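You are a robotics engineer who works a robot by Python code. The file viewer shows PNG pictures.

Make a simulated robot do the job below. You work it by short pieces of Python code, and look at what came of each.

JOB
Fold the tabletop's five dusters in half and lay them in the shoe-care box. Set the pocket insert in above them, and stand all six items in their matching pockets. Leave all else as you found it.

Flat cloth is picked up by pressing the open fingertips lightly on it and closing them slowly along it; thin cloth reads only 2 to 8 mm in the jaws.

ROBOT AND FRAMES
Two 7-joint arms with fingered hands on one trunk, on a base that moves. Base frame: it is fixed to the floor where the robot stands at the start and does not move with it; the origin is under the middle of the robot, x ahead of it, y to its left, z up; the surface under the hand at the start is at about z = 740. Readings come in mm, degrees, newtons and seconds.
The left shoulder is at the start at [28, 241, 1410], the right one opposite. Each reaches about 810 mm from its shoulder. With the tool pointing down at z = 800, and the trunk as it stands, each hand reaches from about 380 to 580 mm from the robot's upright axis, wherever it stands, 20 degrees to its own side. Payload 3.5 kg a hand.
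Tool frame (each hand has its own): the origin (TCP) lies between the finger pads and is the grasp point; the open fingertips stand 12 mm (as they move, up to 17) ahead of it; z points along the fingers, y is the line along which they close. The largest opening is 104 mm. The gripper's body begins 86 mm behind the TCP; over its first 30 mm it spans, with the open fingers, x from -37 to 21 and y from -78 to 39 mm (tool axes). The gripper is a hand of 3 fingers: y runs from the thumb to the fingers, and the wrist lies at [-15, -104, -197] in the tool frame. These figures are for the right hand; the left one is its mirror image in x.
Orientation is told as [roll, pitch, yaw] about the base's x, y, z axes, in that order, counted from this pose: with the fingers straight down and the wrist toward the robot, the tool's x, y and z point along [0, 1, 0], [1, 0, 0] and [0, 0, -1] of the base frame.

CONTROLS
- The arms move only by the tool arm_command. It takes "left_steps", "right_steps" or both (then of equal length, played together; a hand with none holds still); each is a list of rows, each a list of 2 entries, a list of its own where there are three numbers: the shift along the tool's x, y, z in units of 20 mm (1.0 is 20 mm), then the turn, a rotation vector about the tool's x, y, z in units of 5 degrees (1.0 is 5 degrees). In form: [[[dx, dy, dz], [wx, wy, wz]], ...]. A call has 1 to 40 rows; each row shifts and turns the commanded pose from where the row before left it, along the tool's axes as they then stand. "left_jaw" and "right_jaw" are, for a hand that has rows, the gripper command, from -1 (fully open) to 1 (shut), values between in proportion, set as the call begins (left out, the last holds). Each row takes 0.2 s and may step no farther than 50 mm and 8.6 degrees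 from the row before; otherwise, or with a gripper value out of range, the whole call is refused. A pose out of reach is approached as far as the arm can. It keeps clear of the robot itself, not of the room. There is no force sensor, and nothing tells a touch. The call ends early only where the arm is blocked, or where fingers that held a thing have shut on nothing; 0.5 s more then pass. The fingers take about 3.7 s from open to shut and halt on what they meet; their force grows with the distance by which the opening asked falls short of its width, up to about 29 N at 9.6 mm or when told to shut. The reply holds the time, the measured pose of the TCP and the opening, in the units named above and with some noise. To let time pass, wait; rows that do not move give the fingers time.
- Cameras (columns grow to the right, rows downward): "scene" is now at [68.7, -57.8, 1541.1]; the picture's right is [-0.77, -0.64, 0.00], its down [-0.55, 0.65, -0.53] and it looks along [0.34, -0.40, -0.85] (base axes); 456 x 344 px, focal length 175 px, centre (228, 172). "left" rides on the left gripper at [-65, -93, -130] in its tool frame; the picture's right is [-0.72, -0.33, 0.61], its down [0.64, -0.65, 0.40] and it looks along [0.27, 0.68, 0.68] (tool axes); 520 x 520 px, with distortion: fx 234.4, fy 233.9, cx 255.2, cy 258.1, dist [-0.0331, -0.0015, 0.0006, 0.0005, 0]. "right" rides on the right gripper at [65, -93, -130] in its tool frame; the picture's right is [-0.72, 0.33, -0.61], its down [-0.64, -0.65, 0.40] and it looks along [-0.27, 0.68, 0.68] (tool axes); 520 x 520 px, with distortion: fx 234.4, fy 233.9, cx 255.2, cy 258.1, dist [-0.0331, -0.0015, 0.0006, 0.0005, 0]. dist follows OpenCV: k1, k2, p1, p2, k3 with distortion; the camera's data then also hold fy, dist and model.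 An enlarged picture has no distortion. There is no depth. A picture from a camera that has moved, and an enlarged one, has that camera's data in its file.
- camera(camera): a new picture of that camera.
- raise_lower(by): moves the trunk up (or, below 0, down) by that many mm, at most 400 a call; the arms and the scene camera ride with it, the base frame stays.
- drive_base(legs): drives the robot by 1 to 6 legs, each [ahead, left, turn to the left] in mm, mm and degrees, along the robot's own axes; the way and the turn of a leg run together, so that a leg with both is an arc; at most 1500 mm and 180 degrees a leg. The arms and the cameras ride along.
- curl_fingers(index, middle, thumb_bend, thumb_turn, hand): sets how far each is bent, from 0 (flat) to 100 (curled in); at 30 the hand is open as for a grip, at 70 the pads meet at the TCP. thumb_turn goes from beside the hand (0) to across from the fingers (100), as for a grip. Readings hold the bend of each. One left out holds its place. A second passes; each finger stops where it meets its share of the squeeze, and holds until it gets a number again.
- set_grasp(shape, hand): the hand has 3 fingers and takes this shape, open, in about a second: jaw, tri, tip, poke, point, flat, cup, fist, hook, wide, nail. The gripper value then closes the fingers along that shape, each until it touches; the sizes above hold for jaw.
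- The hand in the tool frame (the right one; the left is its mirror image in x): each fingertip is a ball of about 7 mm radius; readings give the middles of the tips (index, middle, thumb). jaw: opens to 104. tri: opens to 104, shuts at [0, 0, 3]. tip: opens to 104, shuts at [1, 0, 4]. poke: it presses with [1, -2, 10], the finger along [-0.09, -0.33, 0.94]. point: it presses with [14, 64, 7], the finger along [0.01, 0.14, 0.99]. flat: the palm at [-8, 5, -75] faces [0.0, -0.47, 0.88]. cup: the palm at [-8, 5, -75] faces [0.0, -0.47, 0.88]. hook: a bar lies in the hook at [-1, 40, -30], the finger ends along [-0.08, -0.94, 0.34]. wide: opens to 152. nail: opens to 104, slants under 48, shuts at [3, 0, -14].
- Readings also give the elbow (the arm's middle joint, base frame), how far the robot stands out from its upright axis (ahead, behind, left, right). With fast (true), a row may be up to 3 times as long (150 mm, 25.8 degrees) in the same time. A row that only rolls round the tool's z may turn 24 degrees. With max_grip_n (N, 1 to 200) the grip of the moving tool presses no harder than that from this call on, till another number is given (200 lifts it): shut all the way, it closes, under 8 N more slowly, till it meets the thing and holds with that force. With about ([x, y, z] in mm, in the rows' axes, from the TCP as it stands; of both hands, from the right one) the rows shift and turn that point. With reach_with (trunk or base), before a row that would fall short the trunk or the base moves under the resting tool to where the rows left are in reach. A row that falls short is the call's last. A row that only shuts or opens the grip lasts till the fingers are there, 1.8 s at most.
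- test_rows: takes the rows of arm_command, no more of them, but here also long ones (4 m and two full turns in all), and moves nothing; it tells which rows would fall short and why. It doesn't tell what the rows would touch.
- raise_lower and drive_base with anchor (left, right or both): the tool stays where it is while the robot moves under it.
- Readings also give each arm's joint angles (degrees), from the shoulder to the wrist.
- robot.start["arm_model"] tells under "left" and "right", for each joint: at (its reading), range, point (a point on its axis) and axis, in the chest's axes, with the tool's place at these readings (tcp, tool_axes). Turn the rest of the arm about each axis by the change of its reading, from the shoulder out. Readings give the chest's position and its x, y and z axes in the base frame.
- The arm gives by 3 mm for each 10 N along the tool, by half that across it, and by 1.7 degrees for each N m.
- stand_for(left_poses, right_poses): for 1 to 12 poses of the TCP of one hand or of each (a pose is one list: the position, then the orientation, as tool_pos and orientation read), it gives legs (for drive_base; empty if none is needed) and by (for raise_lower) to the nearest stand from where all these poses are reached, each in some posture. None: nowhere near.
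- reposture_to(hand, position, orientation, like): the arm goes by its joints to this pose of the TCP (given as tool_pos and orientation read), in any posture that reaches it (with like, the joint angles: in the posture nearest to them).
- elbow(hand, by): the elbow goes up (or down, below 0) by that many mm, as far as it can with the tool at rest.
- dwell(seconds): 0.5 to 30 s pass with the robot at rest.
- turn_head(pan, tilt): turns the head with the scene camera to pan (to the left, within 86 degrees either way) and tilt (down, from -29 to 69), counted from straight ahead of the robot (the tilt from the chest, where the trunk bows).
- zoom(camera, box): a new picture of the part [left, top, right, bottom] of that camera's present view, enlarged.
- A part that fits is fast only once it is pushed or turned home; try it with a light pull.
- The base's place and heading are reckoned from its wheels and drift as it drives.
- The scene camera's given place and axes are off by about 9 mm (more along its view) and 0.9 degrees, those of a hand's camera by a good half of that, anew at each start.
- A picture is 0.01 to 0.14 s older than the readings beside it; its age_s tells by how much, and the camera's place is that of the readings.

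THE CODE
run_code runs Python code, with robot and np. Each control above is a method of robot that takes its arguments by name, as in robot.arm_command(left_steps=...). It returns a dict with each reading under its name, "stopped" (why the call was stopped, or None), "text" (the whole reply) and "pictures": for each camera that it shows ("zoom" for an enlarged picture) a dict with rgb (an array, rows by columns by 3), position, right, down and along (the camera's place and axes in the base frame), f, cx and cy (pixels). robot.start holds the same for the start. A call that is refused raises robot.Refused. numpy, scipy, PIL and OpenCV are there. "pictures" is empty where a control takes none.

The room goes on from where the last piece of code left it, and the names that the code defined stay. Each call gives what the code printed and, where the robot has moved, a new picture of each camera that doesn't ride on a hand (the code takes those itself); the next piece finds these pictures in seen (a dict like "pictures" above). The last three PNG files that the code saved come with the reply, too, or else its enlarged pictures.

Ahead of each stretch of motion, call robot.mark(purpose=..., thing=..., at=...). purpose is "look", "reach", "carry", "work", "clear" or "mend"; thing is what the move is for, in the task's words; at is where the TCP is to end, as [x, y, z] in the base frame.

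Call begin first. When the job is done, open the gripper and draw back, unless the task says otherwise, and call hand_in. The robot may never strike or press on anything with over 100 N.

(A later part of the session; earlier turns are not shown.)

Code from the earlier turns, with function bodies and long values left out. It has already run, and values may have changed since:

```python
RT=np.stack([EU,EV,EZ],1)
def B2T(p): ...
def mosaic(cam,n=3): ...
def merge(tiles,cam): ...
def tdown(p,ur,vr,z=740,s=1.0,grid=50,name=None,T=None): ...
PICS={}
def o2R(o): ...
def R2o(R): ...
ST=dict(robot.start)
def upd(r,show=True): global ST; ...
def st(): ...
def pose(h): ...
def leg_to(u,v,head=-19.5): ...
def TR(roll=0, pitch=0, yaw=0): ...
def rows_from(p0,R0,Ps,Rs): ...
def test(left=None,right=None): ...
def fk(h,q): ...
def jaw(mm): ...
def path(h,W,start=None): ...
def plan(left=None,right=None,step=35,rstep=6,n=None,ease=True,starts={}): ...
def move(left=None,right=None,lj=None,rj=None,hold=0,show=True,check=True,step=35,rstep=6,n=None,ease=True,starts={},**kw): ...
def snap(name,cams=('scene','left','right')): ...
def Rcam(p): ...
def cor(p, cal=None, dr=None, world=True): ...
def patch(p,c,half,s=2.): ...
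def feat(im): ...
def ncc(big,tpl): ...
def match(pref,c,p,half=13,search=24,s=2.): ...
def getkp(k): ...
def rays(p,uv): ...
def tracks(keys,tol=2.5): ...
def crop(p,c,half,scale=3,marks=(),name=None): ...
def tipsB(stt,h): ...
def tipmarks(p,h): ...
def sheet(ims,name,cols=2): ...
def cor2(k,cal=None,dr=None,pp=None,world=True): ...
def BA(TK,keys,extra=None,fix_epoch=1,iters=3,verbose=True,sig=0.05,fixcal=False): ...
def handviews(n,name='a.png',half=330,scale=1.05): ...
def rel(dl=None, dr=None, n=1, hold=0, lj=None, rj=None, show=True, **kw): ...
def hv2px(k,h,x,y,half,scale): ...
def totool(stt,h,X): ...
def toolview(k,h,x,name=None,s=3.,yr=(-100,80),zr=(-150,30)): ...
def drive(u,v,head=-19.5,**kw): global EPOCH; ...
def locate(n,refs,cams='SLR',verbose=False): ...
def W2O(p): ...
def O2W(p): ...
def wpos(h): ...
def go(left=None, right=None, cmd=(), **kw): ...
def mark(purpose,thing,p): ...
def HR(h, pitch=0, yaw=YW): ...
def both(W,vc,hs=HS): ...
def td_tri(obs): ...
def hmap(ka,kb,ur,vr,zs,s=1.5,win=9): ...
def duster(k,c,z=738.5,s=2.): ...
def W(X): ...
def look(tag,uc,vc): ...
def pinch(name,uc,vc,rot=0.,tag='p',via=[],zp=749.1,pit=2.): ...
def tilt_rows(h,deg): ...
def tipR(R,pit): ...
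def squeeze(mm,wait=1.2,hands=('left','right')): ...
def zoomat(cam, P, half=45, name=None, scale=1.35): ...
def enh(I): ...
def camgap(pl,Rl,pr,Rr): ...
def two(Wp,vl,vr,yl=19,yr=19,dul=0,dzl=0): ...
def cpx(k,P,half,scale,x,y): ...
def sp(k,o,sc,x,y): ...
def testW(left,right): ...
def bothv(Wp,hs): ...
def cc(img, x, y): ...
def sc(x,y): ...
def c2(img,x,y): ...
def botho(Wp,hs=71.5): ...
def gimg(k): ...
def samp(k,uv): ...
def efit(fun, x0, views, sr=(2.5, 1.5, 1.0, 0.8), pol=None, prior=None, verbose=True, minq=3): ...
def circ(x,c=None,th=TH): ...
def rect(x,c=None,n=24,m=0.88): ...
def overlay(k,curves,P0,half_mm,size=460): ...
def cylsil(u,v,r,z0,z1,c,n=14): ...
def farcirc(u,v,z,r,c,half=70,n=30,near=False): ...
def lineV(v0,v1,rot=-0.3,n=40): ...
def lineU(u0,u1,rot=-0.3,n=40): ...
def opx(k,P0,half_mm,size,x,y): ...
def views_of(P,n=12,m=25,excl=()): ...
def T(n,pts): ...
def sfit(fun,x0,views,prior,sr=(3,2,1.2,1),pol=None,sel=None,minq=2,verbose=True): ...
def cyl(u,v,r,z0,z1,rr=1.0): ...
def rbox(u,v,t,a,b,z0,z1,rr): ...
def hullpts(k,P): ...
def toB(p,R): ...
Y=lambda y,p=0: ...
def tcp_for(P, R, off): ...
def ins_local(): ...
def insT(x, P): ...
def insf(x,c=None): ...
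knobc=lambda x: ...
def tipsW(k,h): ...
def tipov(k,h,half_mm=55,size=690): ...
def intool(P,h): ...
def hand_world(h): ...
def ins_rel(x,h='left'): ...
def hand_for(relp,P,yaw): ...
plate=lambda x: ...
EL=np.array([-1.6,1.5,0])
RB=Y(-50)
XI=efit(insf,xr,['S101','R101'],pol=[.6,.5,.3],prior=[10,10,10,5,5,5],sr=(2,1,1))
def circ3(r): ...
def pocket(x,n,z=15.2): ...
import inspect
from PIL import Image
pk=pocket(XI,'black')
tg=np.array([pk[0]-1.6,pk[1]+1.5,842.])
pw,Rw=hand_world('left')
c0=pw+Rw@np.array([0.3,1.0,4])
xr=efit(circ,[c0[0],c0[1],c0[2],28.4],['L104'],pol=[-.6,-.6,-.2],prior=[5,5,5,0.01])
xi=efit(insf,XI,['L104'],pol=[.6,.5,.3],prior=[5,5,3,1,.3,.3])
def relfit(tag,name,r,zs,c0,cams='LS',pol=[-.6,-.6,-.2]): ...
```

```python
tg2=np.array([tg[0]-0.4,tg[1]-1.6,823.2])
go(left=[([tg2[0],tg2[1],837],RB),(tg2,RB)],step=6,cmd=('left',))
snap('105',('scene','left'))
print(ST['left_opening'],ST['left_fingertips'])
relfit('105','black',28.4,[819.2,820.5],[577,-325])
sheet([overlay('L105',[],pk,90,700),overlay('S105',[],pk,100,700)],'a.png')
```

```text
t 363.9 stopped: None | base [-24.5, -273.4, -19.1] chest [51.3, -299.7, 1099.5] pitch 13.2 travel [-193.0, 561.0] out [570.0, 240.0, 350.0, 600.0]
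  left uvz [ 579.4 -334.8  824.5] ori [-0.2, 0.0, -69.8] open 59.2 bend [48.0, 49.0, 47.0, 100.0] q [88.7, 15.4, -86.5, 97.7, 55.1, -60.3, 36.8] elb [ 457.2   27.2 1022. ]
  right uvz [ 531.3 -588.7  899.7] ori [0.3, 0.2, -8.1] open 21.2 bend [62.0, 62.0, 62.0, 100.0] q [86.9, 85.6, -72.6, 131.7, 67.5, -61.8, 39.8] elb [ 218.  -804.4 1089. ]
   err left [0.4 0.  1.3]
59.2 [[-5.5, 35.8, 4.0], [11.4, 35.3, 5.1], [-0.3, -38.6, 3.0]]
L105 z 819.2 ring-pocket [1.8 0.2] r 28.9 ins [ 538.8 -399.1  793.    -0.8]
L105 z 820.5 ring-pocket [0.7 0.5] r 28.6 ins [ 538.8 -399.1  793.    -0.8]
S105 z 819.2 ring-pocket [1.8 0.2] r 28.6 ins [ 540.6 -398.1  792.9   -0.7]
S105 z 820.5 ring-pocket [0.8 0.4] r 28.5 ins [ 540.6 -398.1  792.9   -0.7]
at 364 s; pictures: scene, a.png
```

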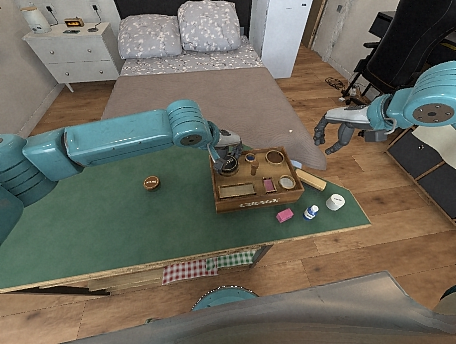

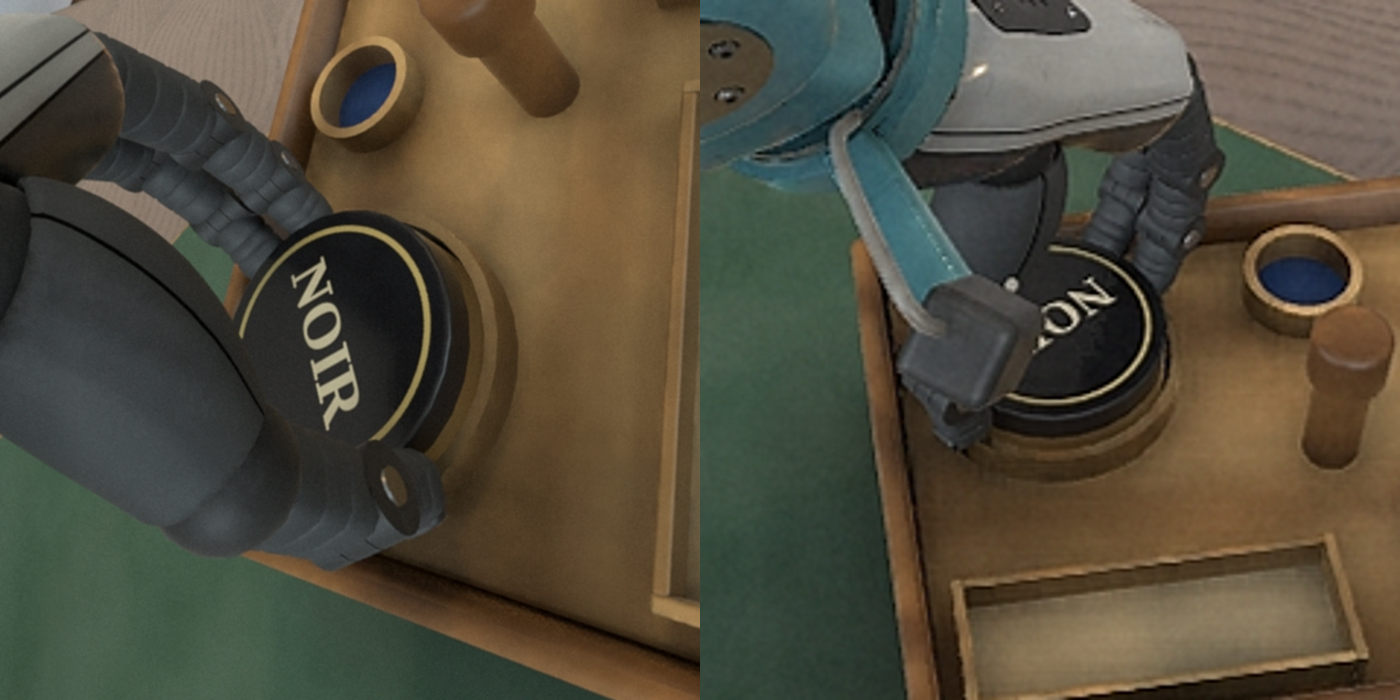

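```python
mark('clear','black polish tin',[tg2[0],tg2[1],850])
rel([0,0,0.01],None,lj=jaw(68),hold=1,show=False)
print(ST['left_opening'],ST['left_fingertips'])
go(left=[([tg2[0],tg2[1],850],RB)],step=15,show=False)
RW=Y(-30)
pb=np.array([585.7,-79.8,762.5])
# true centre to lie at tool x=+1.7,y=0 ; kinematic = world+EL
tb=tcp_for(pb+EL,RW,[1.7,0,0])
print(tb)
mark('reach','brown polish tin',tb)
go(left=[([578,-290,862],Y(-47)),([582,-150,845],Y(-34)),([tb[0],tb[1]-8,805],RW),([tb[0],tb[1],785],RW)],lj=jaw(62),cmd=('left',))
snap('106',('scene','left'))
xr=efit(circ,[585.8,-79.8,759.7,21.4],['L106'],pol=[-.6,-.6,-.2],prior=[5,5,.05,1])
print('ring in tool',intool(xr[:3],'left'))
xs=efit(circ,[585.8,-79.8,759.7,21.4],['S106'],pol=[-.6,-.6,-.2],prior=[5,5,.05,1])
sheet([overlay('L106',[circ(xr)[0]],pb,70,700),overlay('S106',[insf(XI)[0]],pk,130,700)],'a.png')
```

```text
68.8 [[-6.8, 39.8, 4.4], [12.1, 41.9, 3.7], [0.8, -43.0, 2.8]]
[583.2 -79.8 762.5]
t 368.3 stopped: None | base [-24.5, -273.4, -19.1] chest [51.7, -299.8, 1098.9] pitch 13.2 travel [-193.0, 561.0] out [590.0, 240.0, 540.0, 600.0]
  left uvz [588.  -89.4 785.1] ori [-0.1, -0.2, -49.9] open 62.8 bend [46.0, 46.0, 46.0, 100.0] q [82.0, 55.3, -86.5, 116.4, 49.5, -52.3, 40.8] elb [ 351.  207. 1025.]
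  right uvz [ 531.4 -588.7  899.6] ori [0.3, 0.2, -8.0] open 21.2 bend [62.0, 62.0, 62.0, 100.0] q [87.0, 85.7, -72.5, 131.7, 67.6, -61.9, 39.8] elb [ 218.  -804.4 1089. ]
   err left [-0.6 -0.1  0.1]
[584.9, -80.4, 759.7, 21.3] med 0.05 {'L106': 90}
ring in tool [ 0.7  2.1 25.4]
[586.0, -79.5, 759.7, 21.6] med 0.20 {'S106': 90}
at 368 s; pictures: scene, a.png
```

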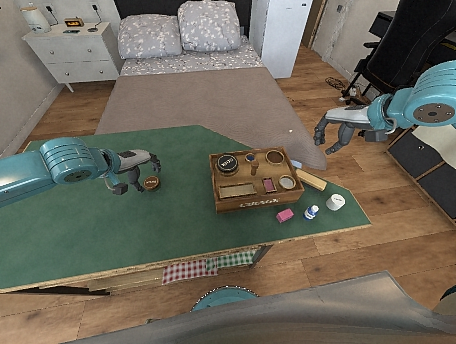

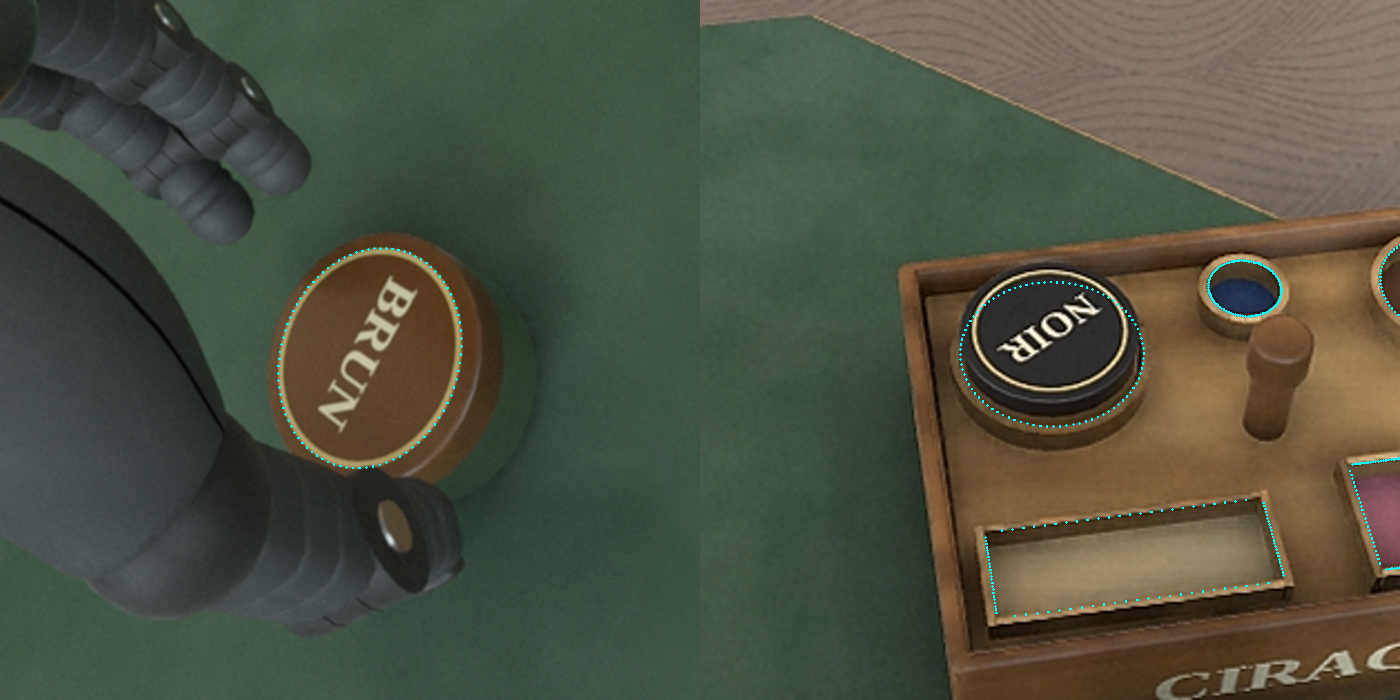

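```python
go(left=[([tb[0],tb[1],763.0],RW)],step=12,cmd=('left',))
rel([0,0,0.01],None,lj=jaw(41),hold=3,max_grip_n=12)
print(ST['left_opening'])
snap('107',('left',))
xr=efit(circ,[585,-80.4,759.7,21.4],['L107'],pol=[-.6,-.6,-.2],prior=[5,5,.05,1])
print('ring in tool',intool(xr[:3],'left'))
overlay('L107',[circ(xr)[0]],pb,70,700).save('a.png')
```

```text
t 369.1 stopped: None | base [-24.5, -273.4, -19.1] chest [51.6, -299.7, 1098.9] pitch 13.2 travel [-193.0, 561.0] out [590.0, 240.0, 530.0, 600.0]
  left uvz [587.9 -89.  762.9] ori [-0.1, -0.1, -49.9] open 62.8 bend [46.0, 46.0, 46.0, 100.0] q [79.2, 54.5, -87.1, 114.5, 46.5, -50.1, 41.3] elb [ 350.1  203.6 1015. ]
  right uvz [ 531.3 -588.6  899.7] ori [0.3, 0.2, -8.0] open 21.2 bend [62.0, 62.0, 62.0, 100.0] q [87.0, 85.7, -72.5, 131.7, 67.6, -61.9, 39.8] elb [ 218.  -804.4 1089. ]
   err left [-0.6  0.3 -0.1]
t 371.2 stopped: None | base [-24.5, -273.4, -19.1] chest [51.6, -299.8, 1098.9] pitch 13.2 travel [-193.0, 561.0] out [590.0, 240.0, 530.0, 600.0]
  left uvz [588.  -89.1 763.2] ori [-0.1, -0.2, -49.9] open 42.8 bend [54.0, 54.0, 54.0, 100.0] q [79.2, 54.5, -87.1, 114.5, 46.4, -50.2, 41.3] elb [ 350.1  203.6 1015. ]
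  right uvz [ 531.3 -588.7  899.7] ori [0.3, 0.2, -8.1] open 21.2 bend [62.0, 62.0, 62.0, 100.0] q [87.0, 85.7, -72.5, 131.7, 67.6, -61.9, 39.8] elb [ 218.  -804.4 1089. ]
  tips [[-6.4, 27.9, 4.3], [10.9, 28.0, 3.9], [-0.2, -29.8, 2.6]] [[6.0, 17.7, 4.6], [-11.2, 18.4, 4.7], [0.3, -18.5, 2.4]]
42.8
[584.5, -79.4, 759.7, 21.5] med 0.05 {'L107': 72}
ring in tool [1.1 1.4 3.5]
at 371 s; pictures: scene, a.png
```

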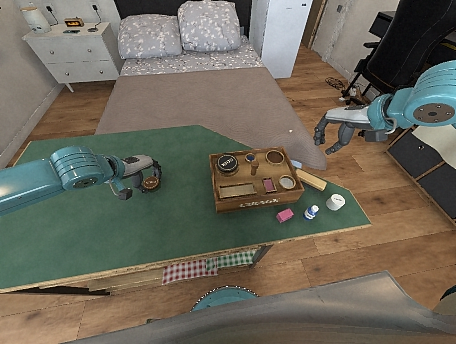

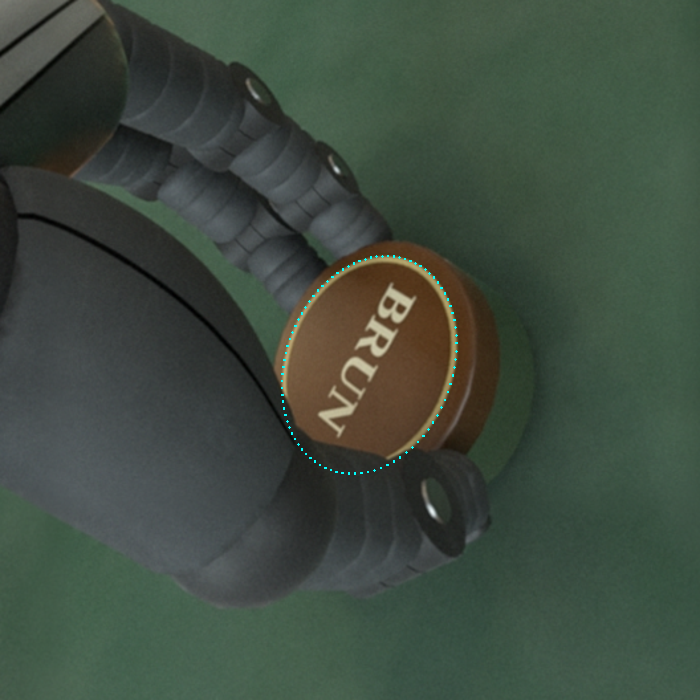

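```python
pk=pocket(XI,'brown')
RP=Y(-55)
# the black tin went in well with TCP = pocket + (-2.0,-0.1) at yaw -50 ; this tin lies about (0.6,0.3) farther in the tool
tgb=np.array([pk[0]-2.6,pk[1]+0.0,841.])
mark('carry','brown polish tin',[tgb[0],tgb[1],823])
go(left=[([tb[0]+1,tb[1]-4,795],RW)],step=15)
snap('108',('left',))
pw,Rw=hand_world('left');c0=pw+Rw@np.array([1.1,1.4,3.5])
xr=efit(circ,[c0[0],c0[1],c0[2],21.4],['L108'],pol=[-.6,-.6,-.2],prior=[5,5,.05,1])
print('ring in tool',intool(xr[:3],'left'),ST['left_opening'],ST['left_fingertips'])
R70=Y(70)
pbl=np.array([402.5,-537.2,772.])
tbl=tcp_for(pbl,R70,[-1.7,0,0]);print(tbl)
Lp=[([592,-150,850],Y(-34)),([605,-290,868],Y(-46)),([612,-400,866],Y(-53)),([592,-470,856],RP),(tgb,RP)]
Rp=[([470,-570,890],Y(40)),([tbl[0]+8,tbl[1]-4,850],Y(66)),([tbl[0],tbl[1],815],R70)]
print(testW(Lp,Rp))
overlay('L108',[circ(xr)[0]],c0,70,700).save('a.png')
```

```text
t 372.7 stopped: None | base [-24.5, -273.4, -19.1] chest [51.6, -299.7, 1098.9] pitch 13.2 travel [-193.0, 561.0] out [590.0, 240.0, 530.0, 600.0]
  left uvz [589.6 -93.7 795. ] ori [0.2, 0.4, -50.0] open 42.8 bend [54.0, 54.0, 54.0, 100.0] q [82.8, 54.3, -85.3, 116.5, 51.0, -54.8, 40.3] elb [ 355.5  203.3 1027. ]
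  right uvz [ 531.3 -588.6  899.7] ori [0.3, 0.2, -8.1] open 21.2 bend [62.0, 62.0, 62.0, 100.0] q [87.0, 85.7, -72.5, 131.7, 67.6, -61.9, 39.8] elb [ 218.  -804.4 1089. ]
   err left [ 0.1 -0.4  0. ]
[585.9, -84.2, 791.5, 21.0] med 0.09 {'L108': 74}
ring in tool [0.8 1.4 3.5] 42.8 [[-6.4, 27.9, 4.3], [10.9, 28.0, 3.9], [-0.2, -29.8, 2.6]]
[ 400.9 -536.6  772. ]
Traceback (most recent call last):
  File "code156", line 17, in <module>
    print(testW(Lp,Rp))
          ~~~~~^^^^^^^
  File "code96", line 5, in testW
    return test(cv(left),cv(right))['text'].split('\nleft fingertips')[0].split('\nright fingertips')[0][:600]
           ~~~~^^^^^^^^^^^^^^^^^^^^
  File "code8", line 18, in test
    r=robot.test_rows(**kw);return r
Refused: give rows for one hand, or as many for the one as for the other
at 373 s; pictures: scene, 3720_zoom.png, 3721_zoom.png, 3722_zoom.png
```

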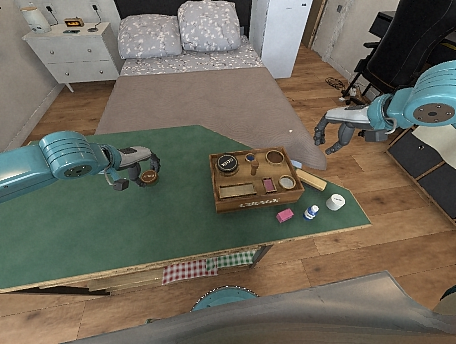

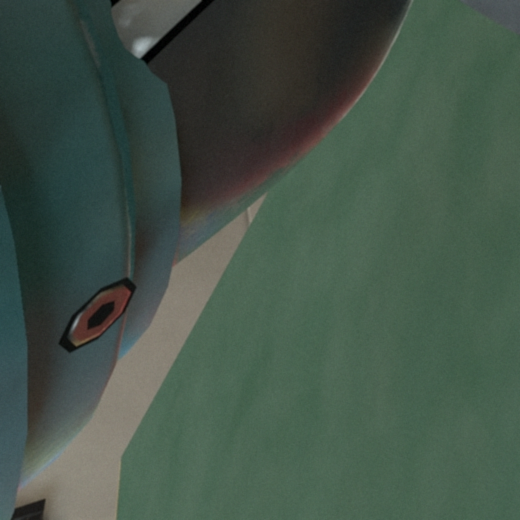

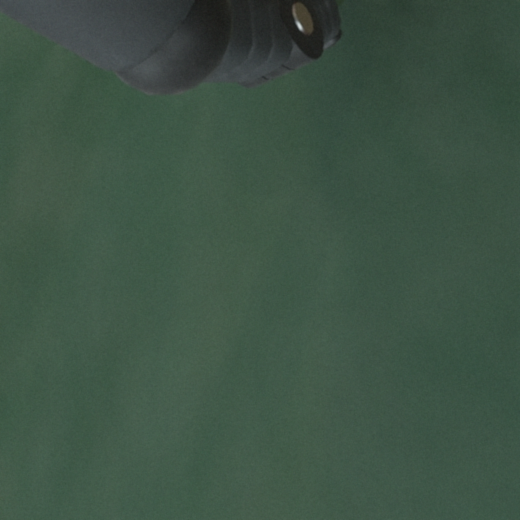

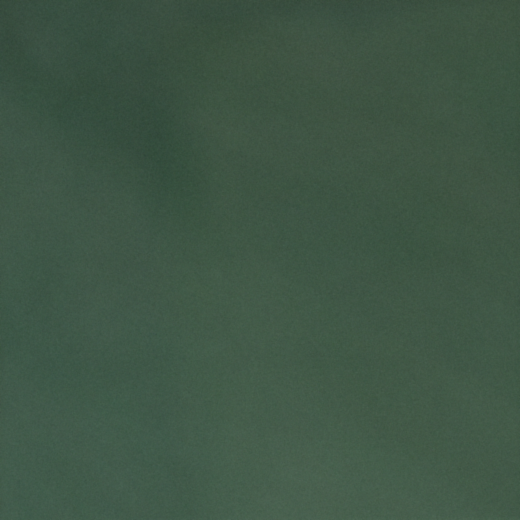

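```python
go(left=Lp,right=Rp,cmd=('left',),rj=jaw(42))
snap('109')
pw,Rw=hand_world('left');c0=pw+Rw@np.array([0.8,1.4,3.5]);print(c0,ST['left_opening'])
relfit('109','brown',21.4,[c0[2],c0[2]+1],c0)
sheet([overlay('L109',[],pk,90,700),overlay('S109',[],pk,100,700),overlay('R109',[],pbl,80,700)],'a.png')
```

```text
Traceback (most recent call last):
  File "code157", line 2, in <module>
    go(left=Lp,right=Rp,cmd=('left',),rj=jaw(42))
    ~~^^^^^^^^^^^^^^^^^^^^^^^^^^^^^^^^^^^^^^^^^^^
  File "code23", line 17, in go
    r=move(left=L,right=Rr,starts=st_,**kw)
  File "code9", line 33, in move
    rows=plan(left,right,step,rstep,n,ease,starts)
  File "code9", line 14, in plan
    a=np.degrees(Rot.from_matrix(Rs[i].T@Rs[i+1]).magnitude())
                                         ~~^^^^^
IndexError: list index out of range
at 373 s; pictures: none, as the robot has not moved
```

```python
Rp=[([505,-578,898],Y(22)),([460,-565,885],Y(43)),([422,-548,862],Y(61)),([tbl[0]+3,tbl[1]-2,832],Y(69)),([tbl[0],tbl[1],815],R70)]
go(left=Lp,right=Rp,cmd=('left',),rj=jaw(42))
snap('109')
pw,Rw=hand_world('left');c0=pw+Rw@np.array([0.8,1.4,3.5]);print(c0,ST['left_opening'])
relfit('109','brown',21.4,[c0[2],c0[2]+1],c0)
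sheet([overlay('L109',[],pk,90,700),overlay('S109',[],pk,100,700),overlay('R109',[],pbl,80,700)],'a.png')
```

```text
t 376.2 stopped: None | base [-24.5, -273.4, -19.1] chest [51.1, -299.5, 1100.1] pitch 13.2 travel [-193.0, 561.0] out [570.0, 240.0, 300.0, 610.0]
  left uvz [ 584.8 -490.9  839.4] ori [0.1, 0.3, -74.8] open 42.4 bend [54.0, 54.0, 54.0, 100.0] q [93.8, -15.5, -89.4, 61.2, 64.9, -54.7, 26.7] elb [ 447.2 -133.4 1050. ]
  right uvz [ 402.4 -544.4  814.7] ori [-0.2, 0.0, 50.1] open 41.2 bend [54.0, 54.0, 55.0, 100.0] q [74.8, 95.6, -83.5, 136.7, 99.1, -41.6, -39.6] elb [ 167.8 -809.4 1099. ]
   err left [ 0.  -0.  -1.6]
   err right [-0.5  0.4 -0.3]
[ 583.9 -482.1  835.9] 42.4
L109 z 835.8941192020535 ring-pocket [ 1.2 -0.4] r 21.2 ins [ 538.8 -398.9  793.    -0.8]
L109 z 836.8941192020535 ring-pocket [ 0.4 -0.1] r 21.0 ins [ 538.8 -398.9  793.    -0.8]
S109 z 835.8941192020535 ring-pocket [ 1.6 -0.2] r 21.8 ins [ 540.5 -397.9  793.    -0.7]
S109 z 836.8941192020535 ring-pocket [0.7 0.3] r 21.7 ins [ 540.5 -397.9  793.    -0.7]
at 376 s; pictures: scene, a.png
```

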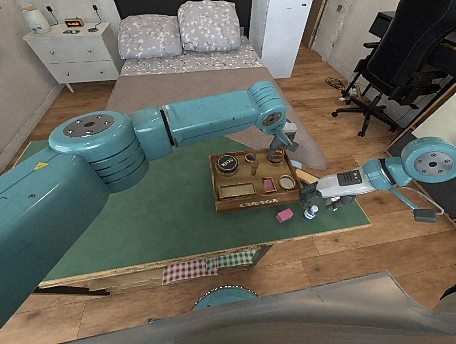

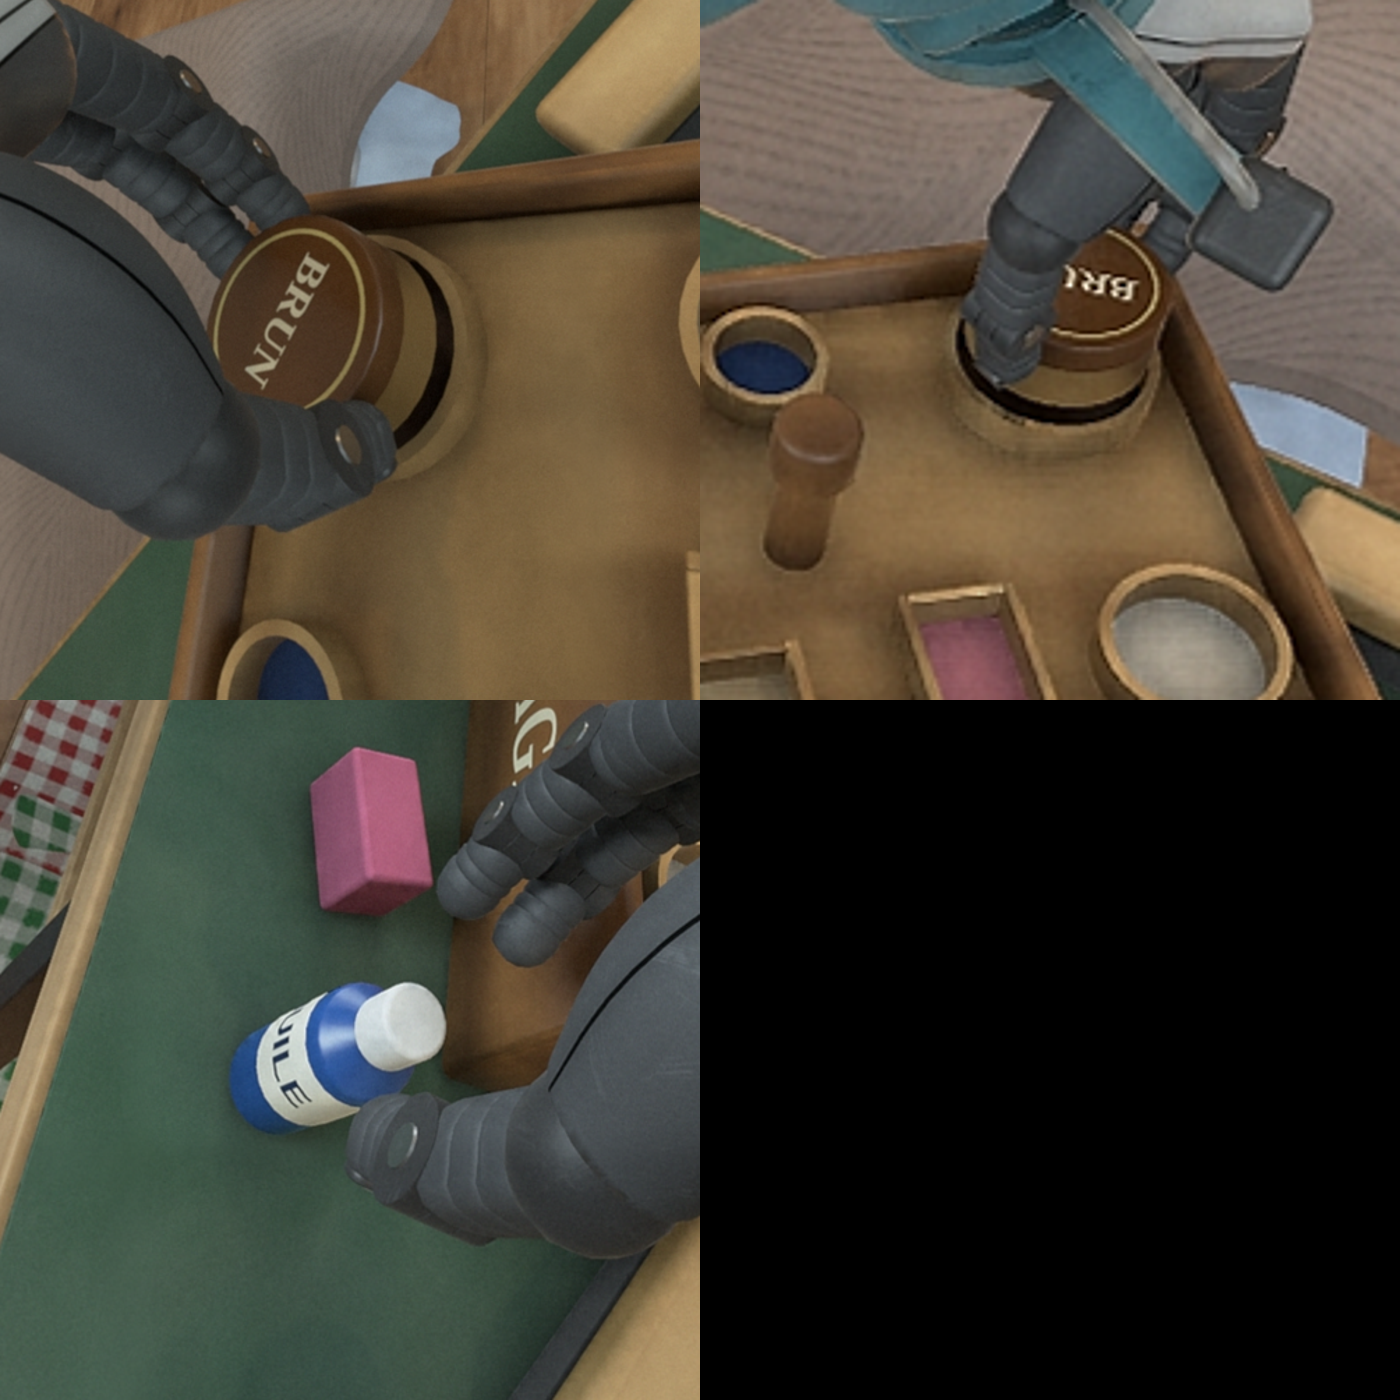

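```python
tg2=np.array([tgb[0]-0.6,tgb[1]+0.1,823.8])
go(left=[([tg2[0],tg2[1],837],RP),(tg2,RP)],step=6,cmd=('left',))
snap('110',('scene','left'))
print(ST['left_opening'],ST['left_fingertips'])
pw,Rw=hand_world('left');c0=pw+Rw@np.array([0.8,1.4,3.5]);print(c0)
relfit('110','brown',21.4,[c0[2],c0[2]+1],c0)
# bottle in the right hand's view
xb=sfit(lambda x:cyl(x[0],x[1],x[2],x[3],x[4],1.0),[402.4,-537.2,8,784.4,795.9],['R109'],[4,4,.3,.3,.05],pol=[-1,-.5,0])
print('cap in tool',intool([xb[0],xb[1],772],'right'))
xb2=sfit(lambda x:cyl(x[0],x[1],x[2],x[3],x[4],1.0),[402.4,-537.2,8,784.4,795.9],['S108' if 'S108' in PICS else 'S106'],[4,4,.3,.3,.05],pol=[-1,-.5,0])
sheet([overlay('L110',[],pk,90,700),overlay('S110',[],pk,100,700),overlay('R109',[hullpts(cyl(*xb,1.0),'R109') if False else circ([xb[0],xb[1],795.9,7.5])[0],circ([xb[0],xb[1],737.5,12.7])[0],circ([xb[0],xb[1],775,12.7])[0]],pbl,60,700)],'a.png')
```

```text
t 377.7 stopped: None | base [-24.5, -273.4, -19.1] chest [50.9, -299.4, 1100.2] pitch 13.1 travel [-193.0, 561.0] out [570.0, 240.0, 310.0, 610.0]
  left uvz [ 584.7 -491.8  823.5] ori [0.1, 0.1, -74.8] open 43.6 bend [54.0, 54.0, 52.0, 100.0] q [91.9, -15.8, -90.2, 60.2, 63.5, -53.2, 26.5] elb [ 444.3 -134.4 1040. ]
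  right uvz [ 402.3 -544.7  814.7] ori [-0.2, 0.0, 50.1] open 41.2 bend [54.0, 54.0, 55.0, 100.0] q [74.8, 95.6, -83.6, 136.7, 99.1, -41.5, -39.6] elb [ 167.5 -808.5 1099. ]
   err left [ 0.5 -1.  -0.3]
43.6 [[-6.4, 27.9, 4.3], [11.0, 27.5, 3.7], [-0.2, -29.8, 2.6]]
[ 583.8 -483.   820. ]
L110 z 819.9989634624527 ring-pocket [ 1.5 -1.1] r 21.5 ins [ 538.6 -398.9  792.9   -0.8]
L110 z 820.9989634624527 ring-pocket [ 0.7 -0.8] r 21.4 ins [ 538.6 -398.9  792.9   -0.8]
S110 z 819.9989634624527 ring-pocket [ 1.3 -1.5] r 21.7 ins [ 540.7 -398.2  792.7   -0.7]
S110 z 820.9989634624527 ring-pocket [ 0.5 -0.8] r 21.7 ins [ 540.7 -398.2  792.7   -0.7]
[402.8, -536.2, 8.0, 784.6, 795.9] med 0.01 {'R109': 120}
cap in tool [-2.1  1.1 42.7]
[402.7, -536.1, 8.0, 784.8, 795.9] med 0.13 {'S106': 120}
at 378 s; pictures: scene, a.png
```

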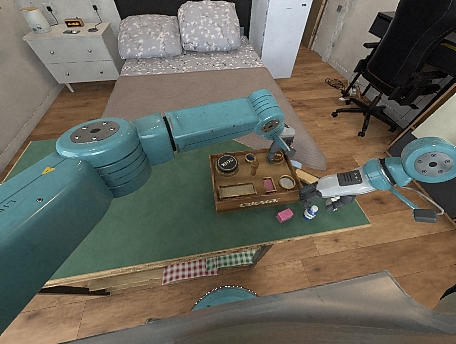

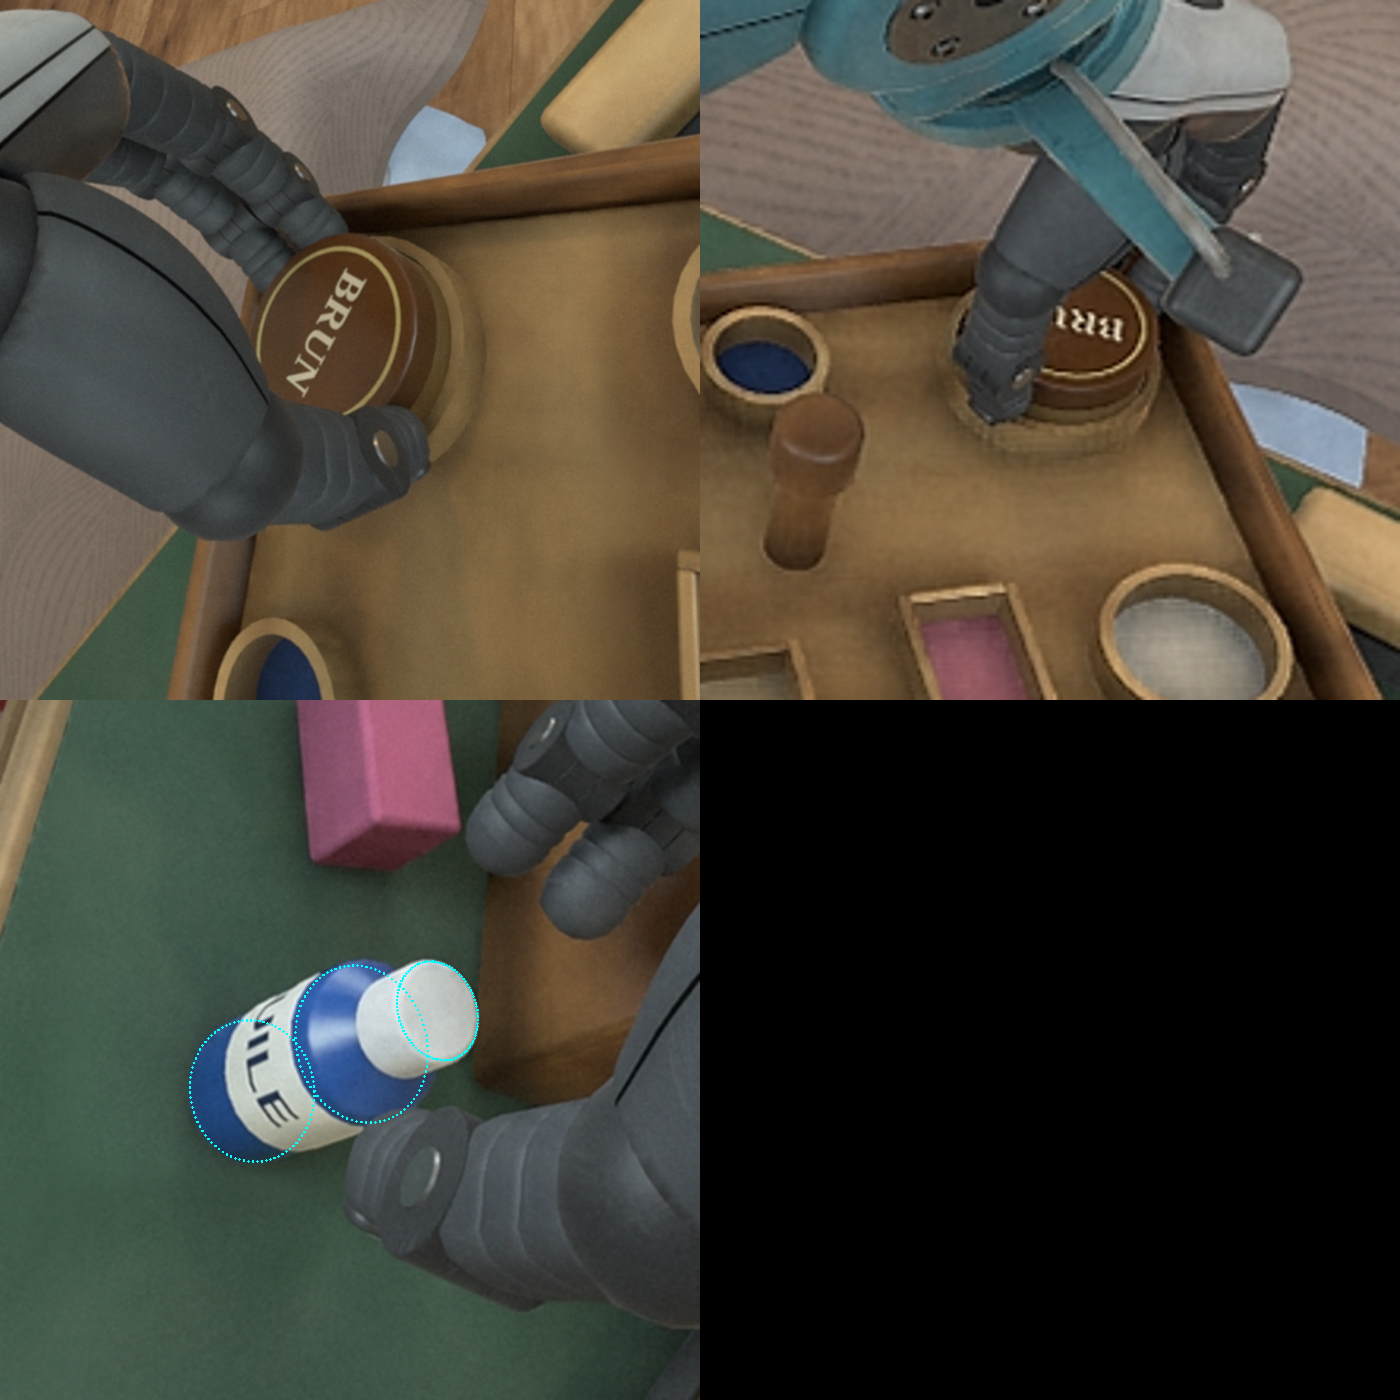

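```python
print(list(PICS.keys())[:20])
k0=[k for k in PICS if k.startswith('S')][0]
ims=[Image.fromarray(np.asarray(robot.start['pictures']['scene']['rgb'] if 'pictures' in robot.start else PICS[k0]['rgb']).astype(np.uint8)).resize((912,688)),Image.fromarray(np.asarray(PICS[k0]['rgb']).astype(np.uint8)).resize((912,688))]
sheet(ims,'a.png')
```

```text
['R0', 'L0', 'S0', 'S1', 'L1', 'R1', 'S2', 'L2', 'R2', 'S3', 'L3', 'R3', 'L4', 'R4', 'L5', 'R5', 'S5', 'S6', 'L6', 'R6']
at 378 s; pictures: a.png
```

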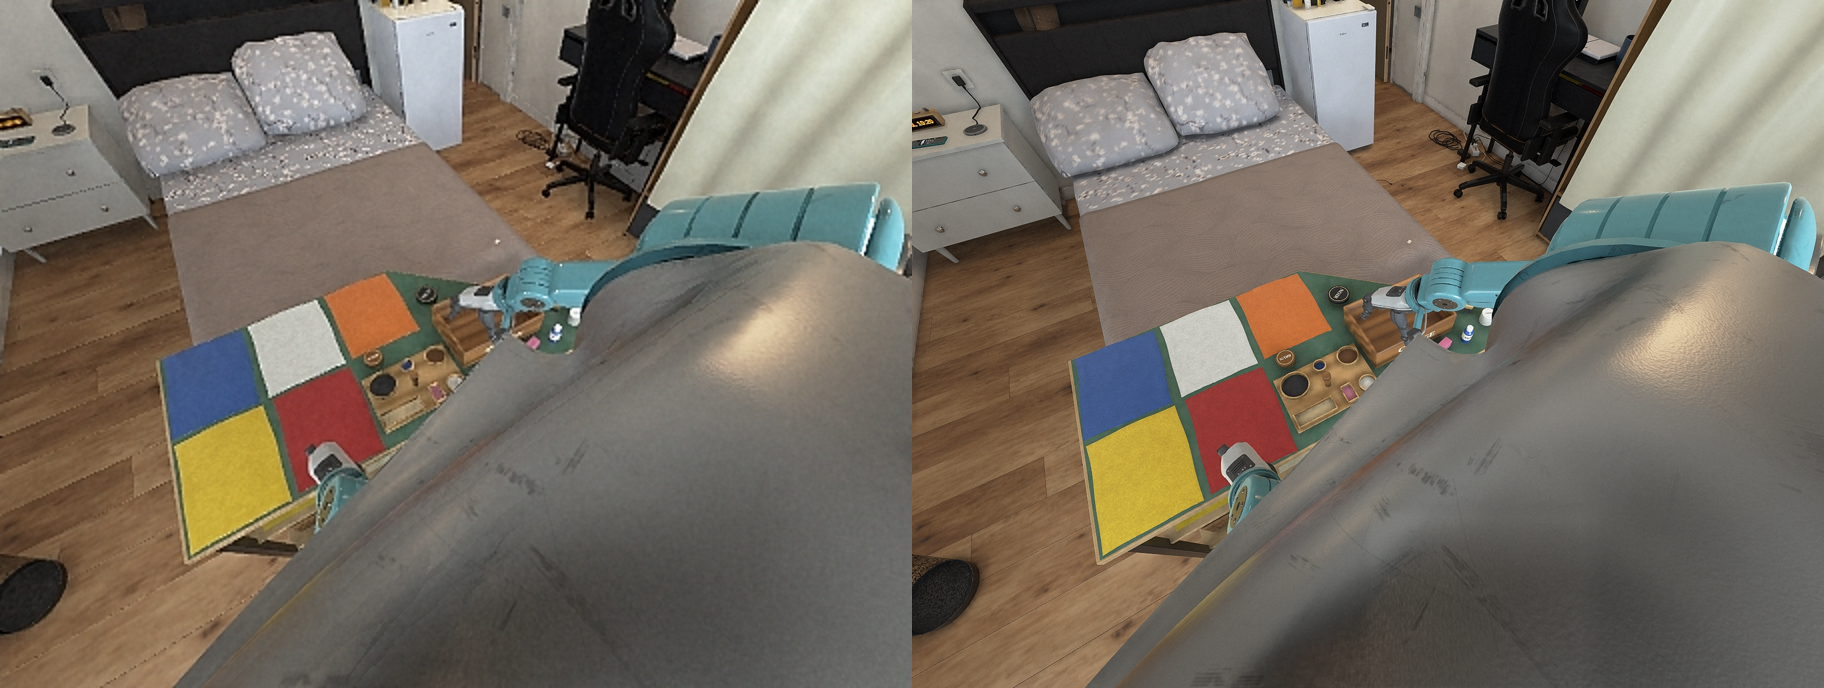

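```python
def ray(k,px):
    q=cor2(k);d=q['along']+q['right']*(px[0]-q['cx'])/q['f']+q['down']*(px[1]-q['cy'])/q['f'];return B2T(q['position']),RT.T@d
im=np.asarray(PICS['S110']['rgb']);print(im.shape)
sc_=im.shape[1]/456
o,d=ray('S110',(296*sc_,164*sc_))
Pp=[o+d*(z-o[2])/d[2] for z in (0,200,400)];print(np.round(Pp))
ims=[]
for k in ['S1','S2','S3','S5','S7','S17']:
    try: ims.append(overlay(k,[np.array(Pp)],Pp[1],500,460))
    except Exception as e: print(k,e)
sheet(ims,'a.png',3)
sheet([tipov('R109','right'),tipov('L106','left')],'b.png')
```

```text
(1285, 1704, 3)
[[ 1118. -1052.     0.]
 [  977.  -925.   200.]
 [  835.  -797.   400.]]
at 378 s; pictures: a.png, b.png
```

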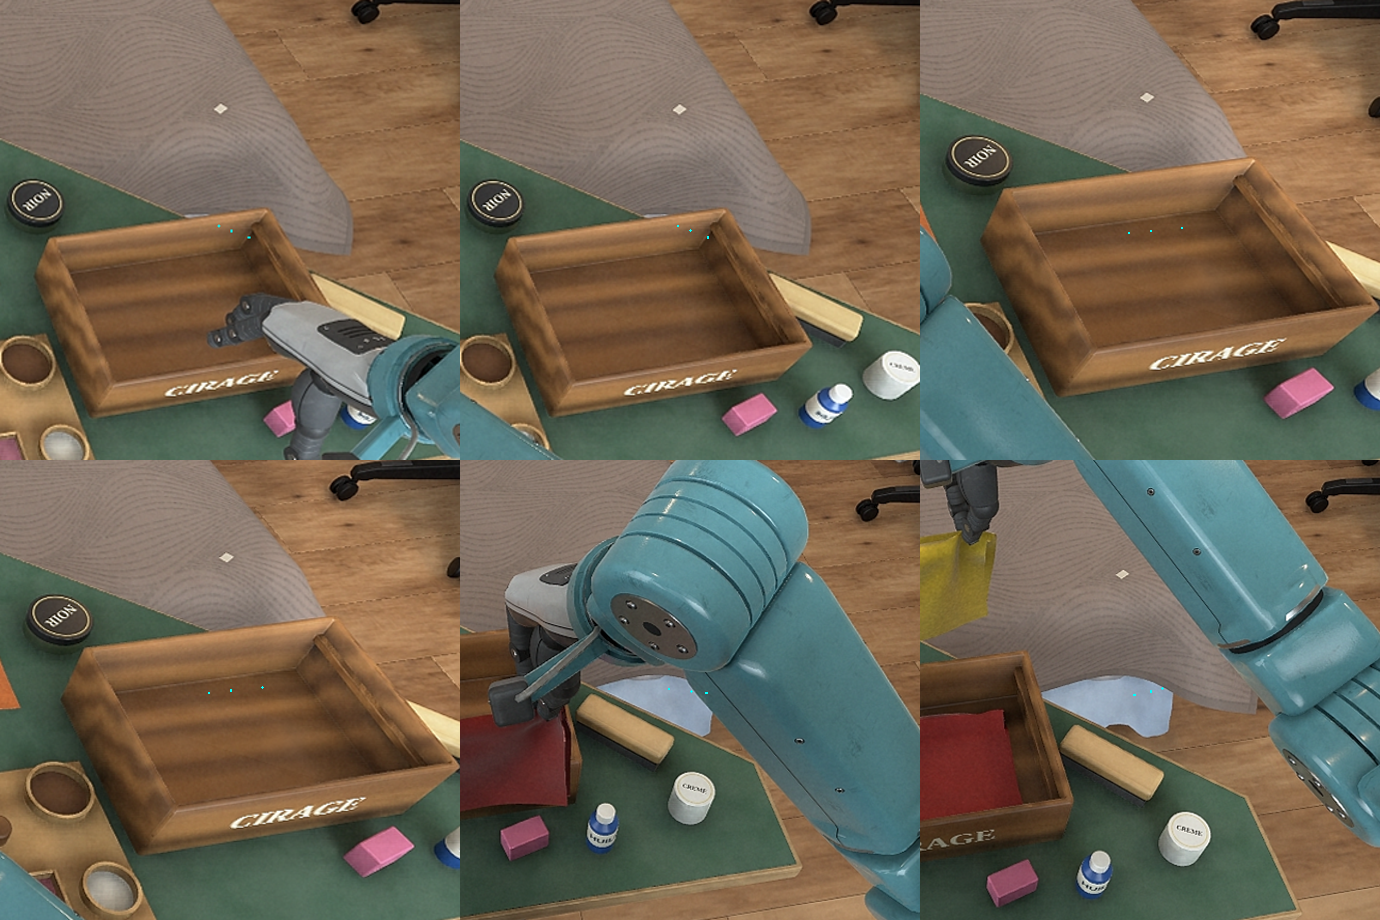

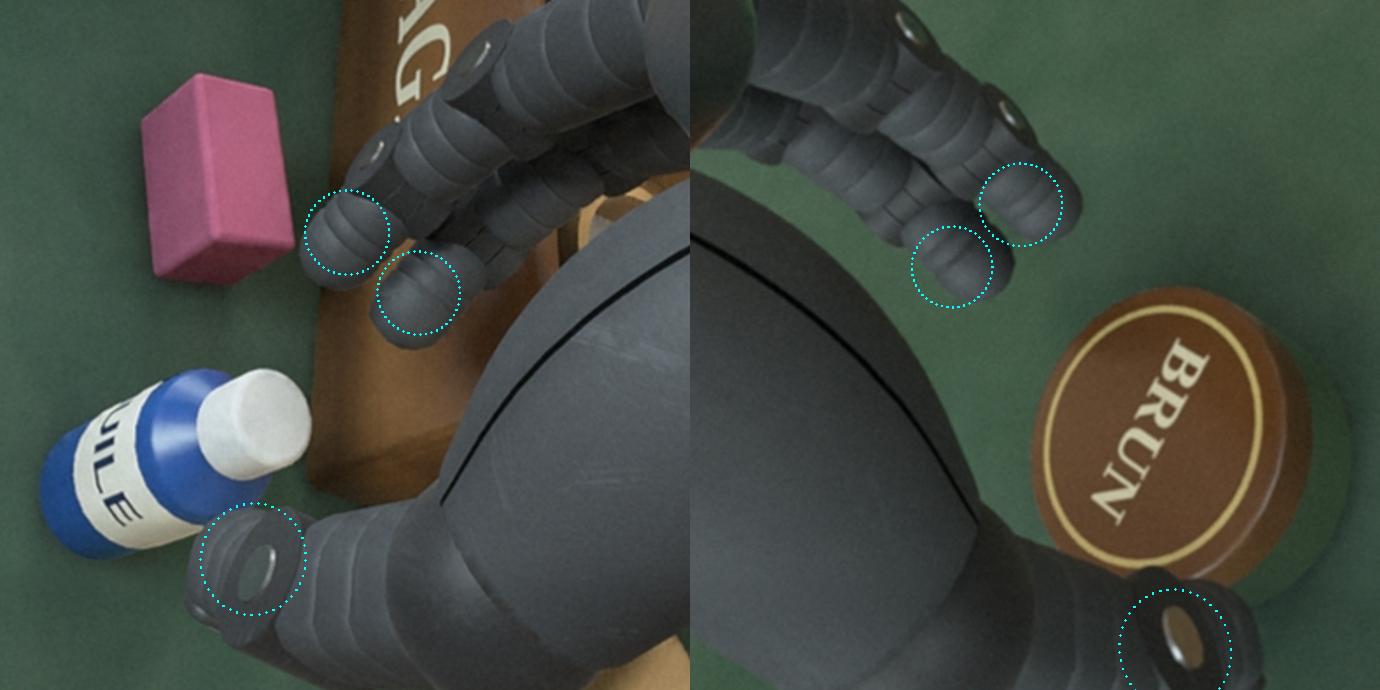

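```python
mark('clear','brown polish tin',[450,-330,885])
rel([0,0,0.01],None,lj=jaw(53),hold=1,show=False)
print(ST['left_opening'],ST['left_fingertips'])
go(left=[([tg2[0],tg2[1],856],RP)],step=15,show=False)
tbl=np.array([399.7,-535.1,772.])
mark('reach','blue oil bottle',tbl)
Lp=[([588,-455,880],Y(-55)),([560,-380,892],Y(-58)),([500,-335,892],Y(-64)),([450,-330,885],Y(-70))]
Rp=[([tbl[0]+.3,tbl[1]-.5,806],R70),([tbl[0],tbl[1],793],R70),([tbl[0],tbl[1],780],R70),(tbl,R70)]
go(left=Lp,right=Rp,cmd=('left','right'))
snap('111',('scene','right'))
xb=sfit(lambda x:cyl(x[0],x[1],x[2],x[3],x[4],1.0),[402.7,-536.2,8,784.6,795.9],['R111'],[4,4,.3,.3,.05],pol=[-1,-.5,0])
print('cap in tool',intool([xb[0],xb[1],772],'right'))
sheet([tipov('R111','right'),overlay('S111',[insf(XI)[0]],[520,-450,800],150,690)],'a.png')
```

```text
51.6 [[-5.6, 32.2, 4.1], [11.1, 33.8, 2.8], [-0.3, -35.1, 3.1]]
t 382.7 stopped: None | base [-24.5, -273.4, -19.1] chest [51.7, -299.7, 1098.6] pitch 13.3 travel [-193.0, 561.0] out [460.0, 240.0, 360.0, 610.0]
  left uvz [ 453.9 -338.4  885.2] ori [-0.1, 0.0, -90.3] open 53.2 bend [50.0, 50.0, 50.0, 100.0] q [97.1, 18.4, -86.5, 120.4, 65.4, -62.9, 35.2] elb [ 462.2   42.8 1064. ]
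  right uvz [ 401.5 -543.3  771.3] ori [-0.2, 0.0, 50.1] open 41.2 bend [54.0, 54.0, 55.0, 100.0] q [70.0, 92.2, -87.6, 133.5, 93.4, -35.2, -40.3] elb [ 182.3 -808.5 1086. ]
   err left [0.4 0.1 0.2]
   err right [-0.2 -0.1 -0.7]
[402.7, -536.4, 8.0, 784.6, 795.9] med 0.05 {'R111': 103}
cap in tool [-3.4  0.  -0.7]
at 383 s; pictures: scene, a.png
```

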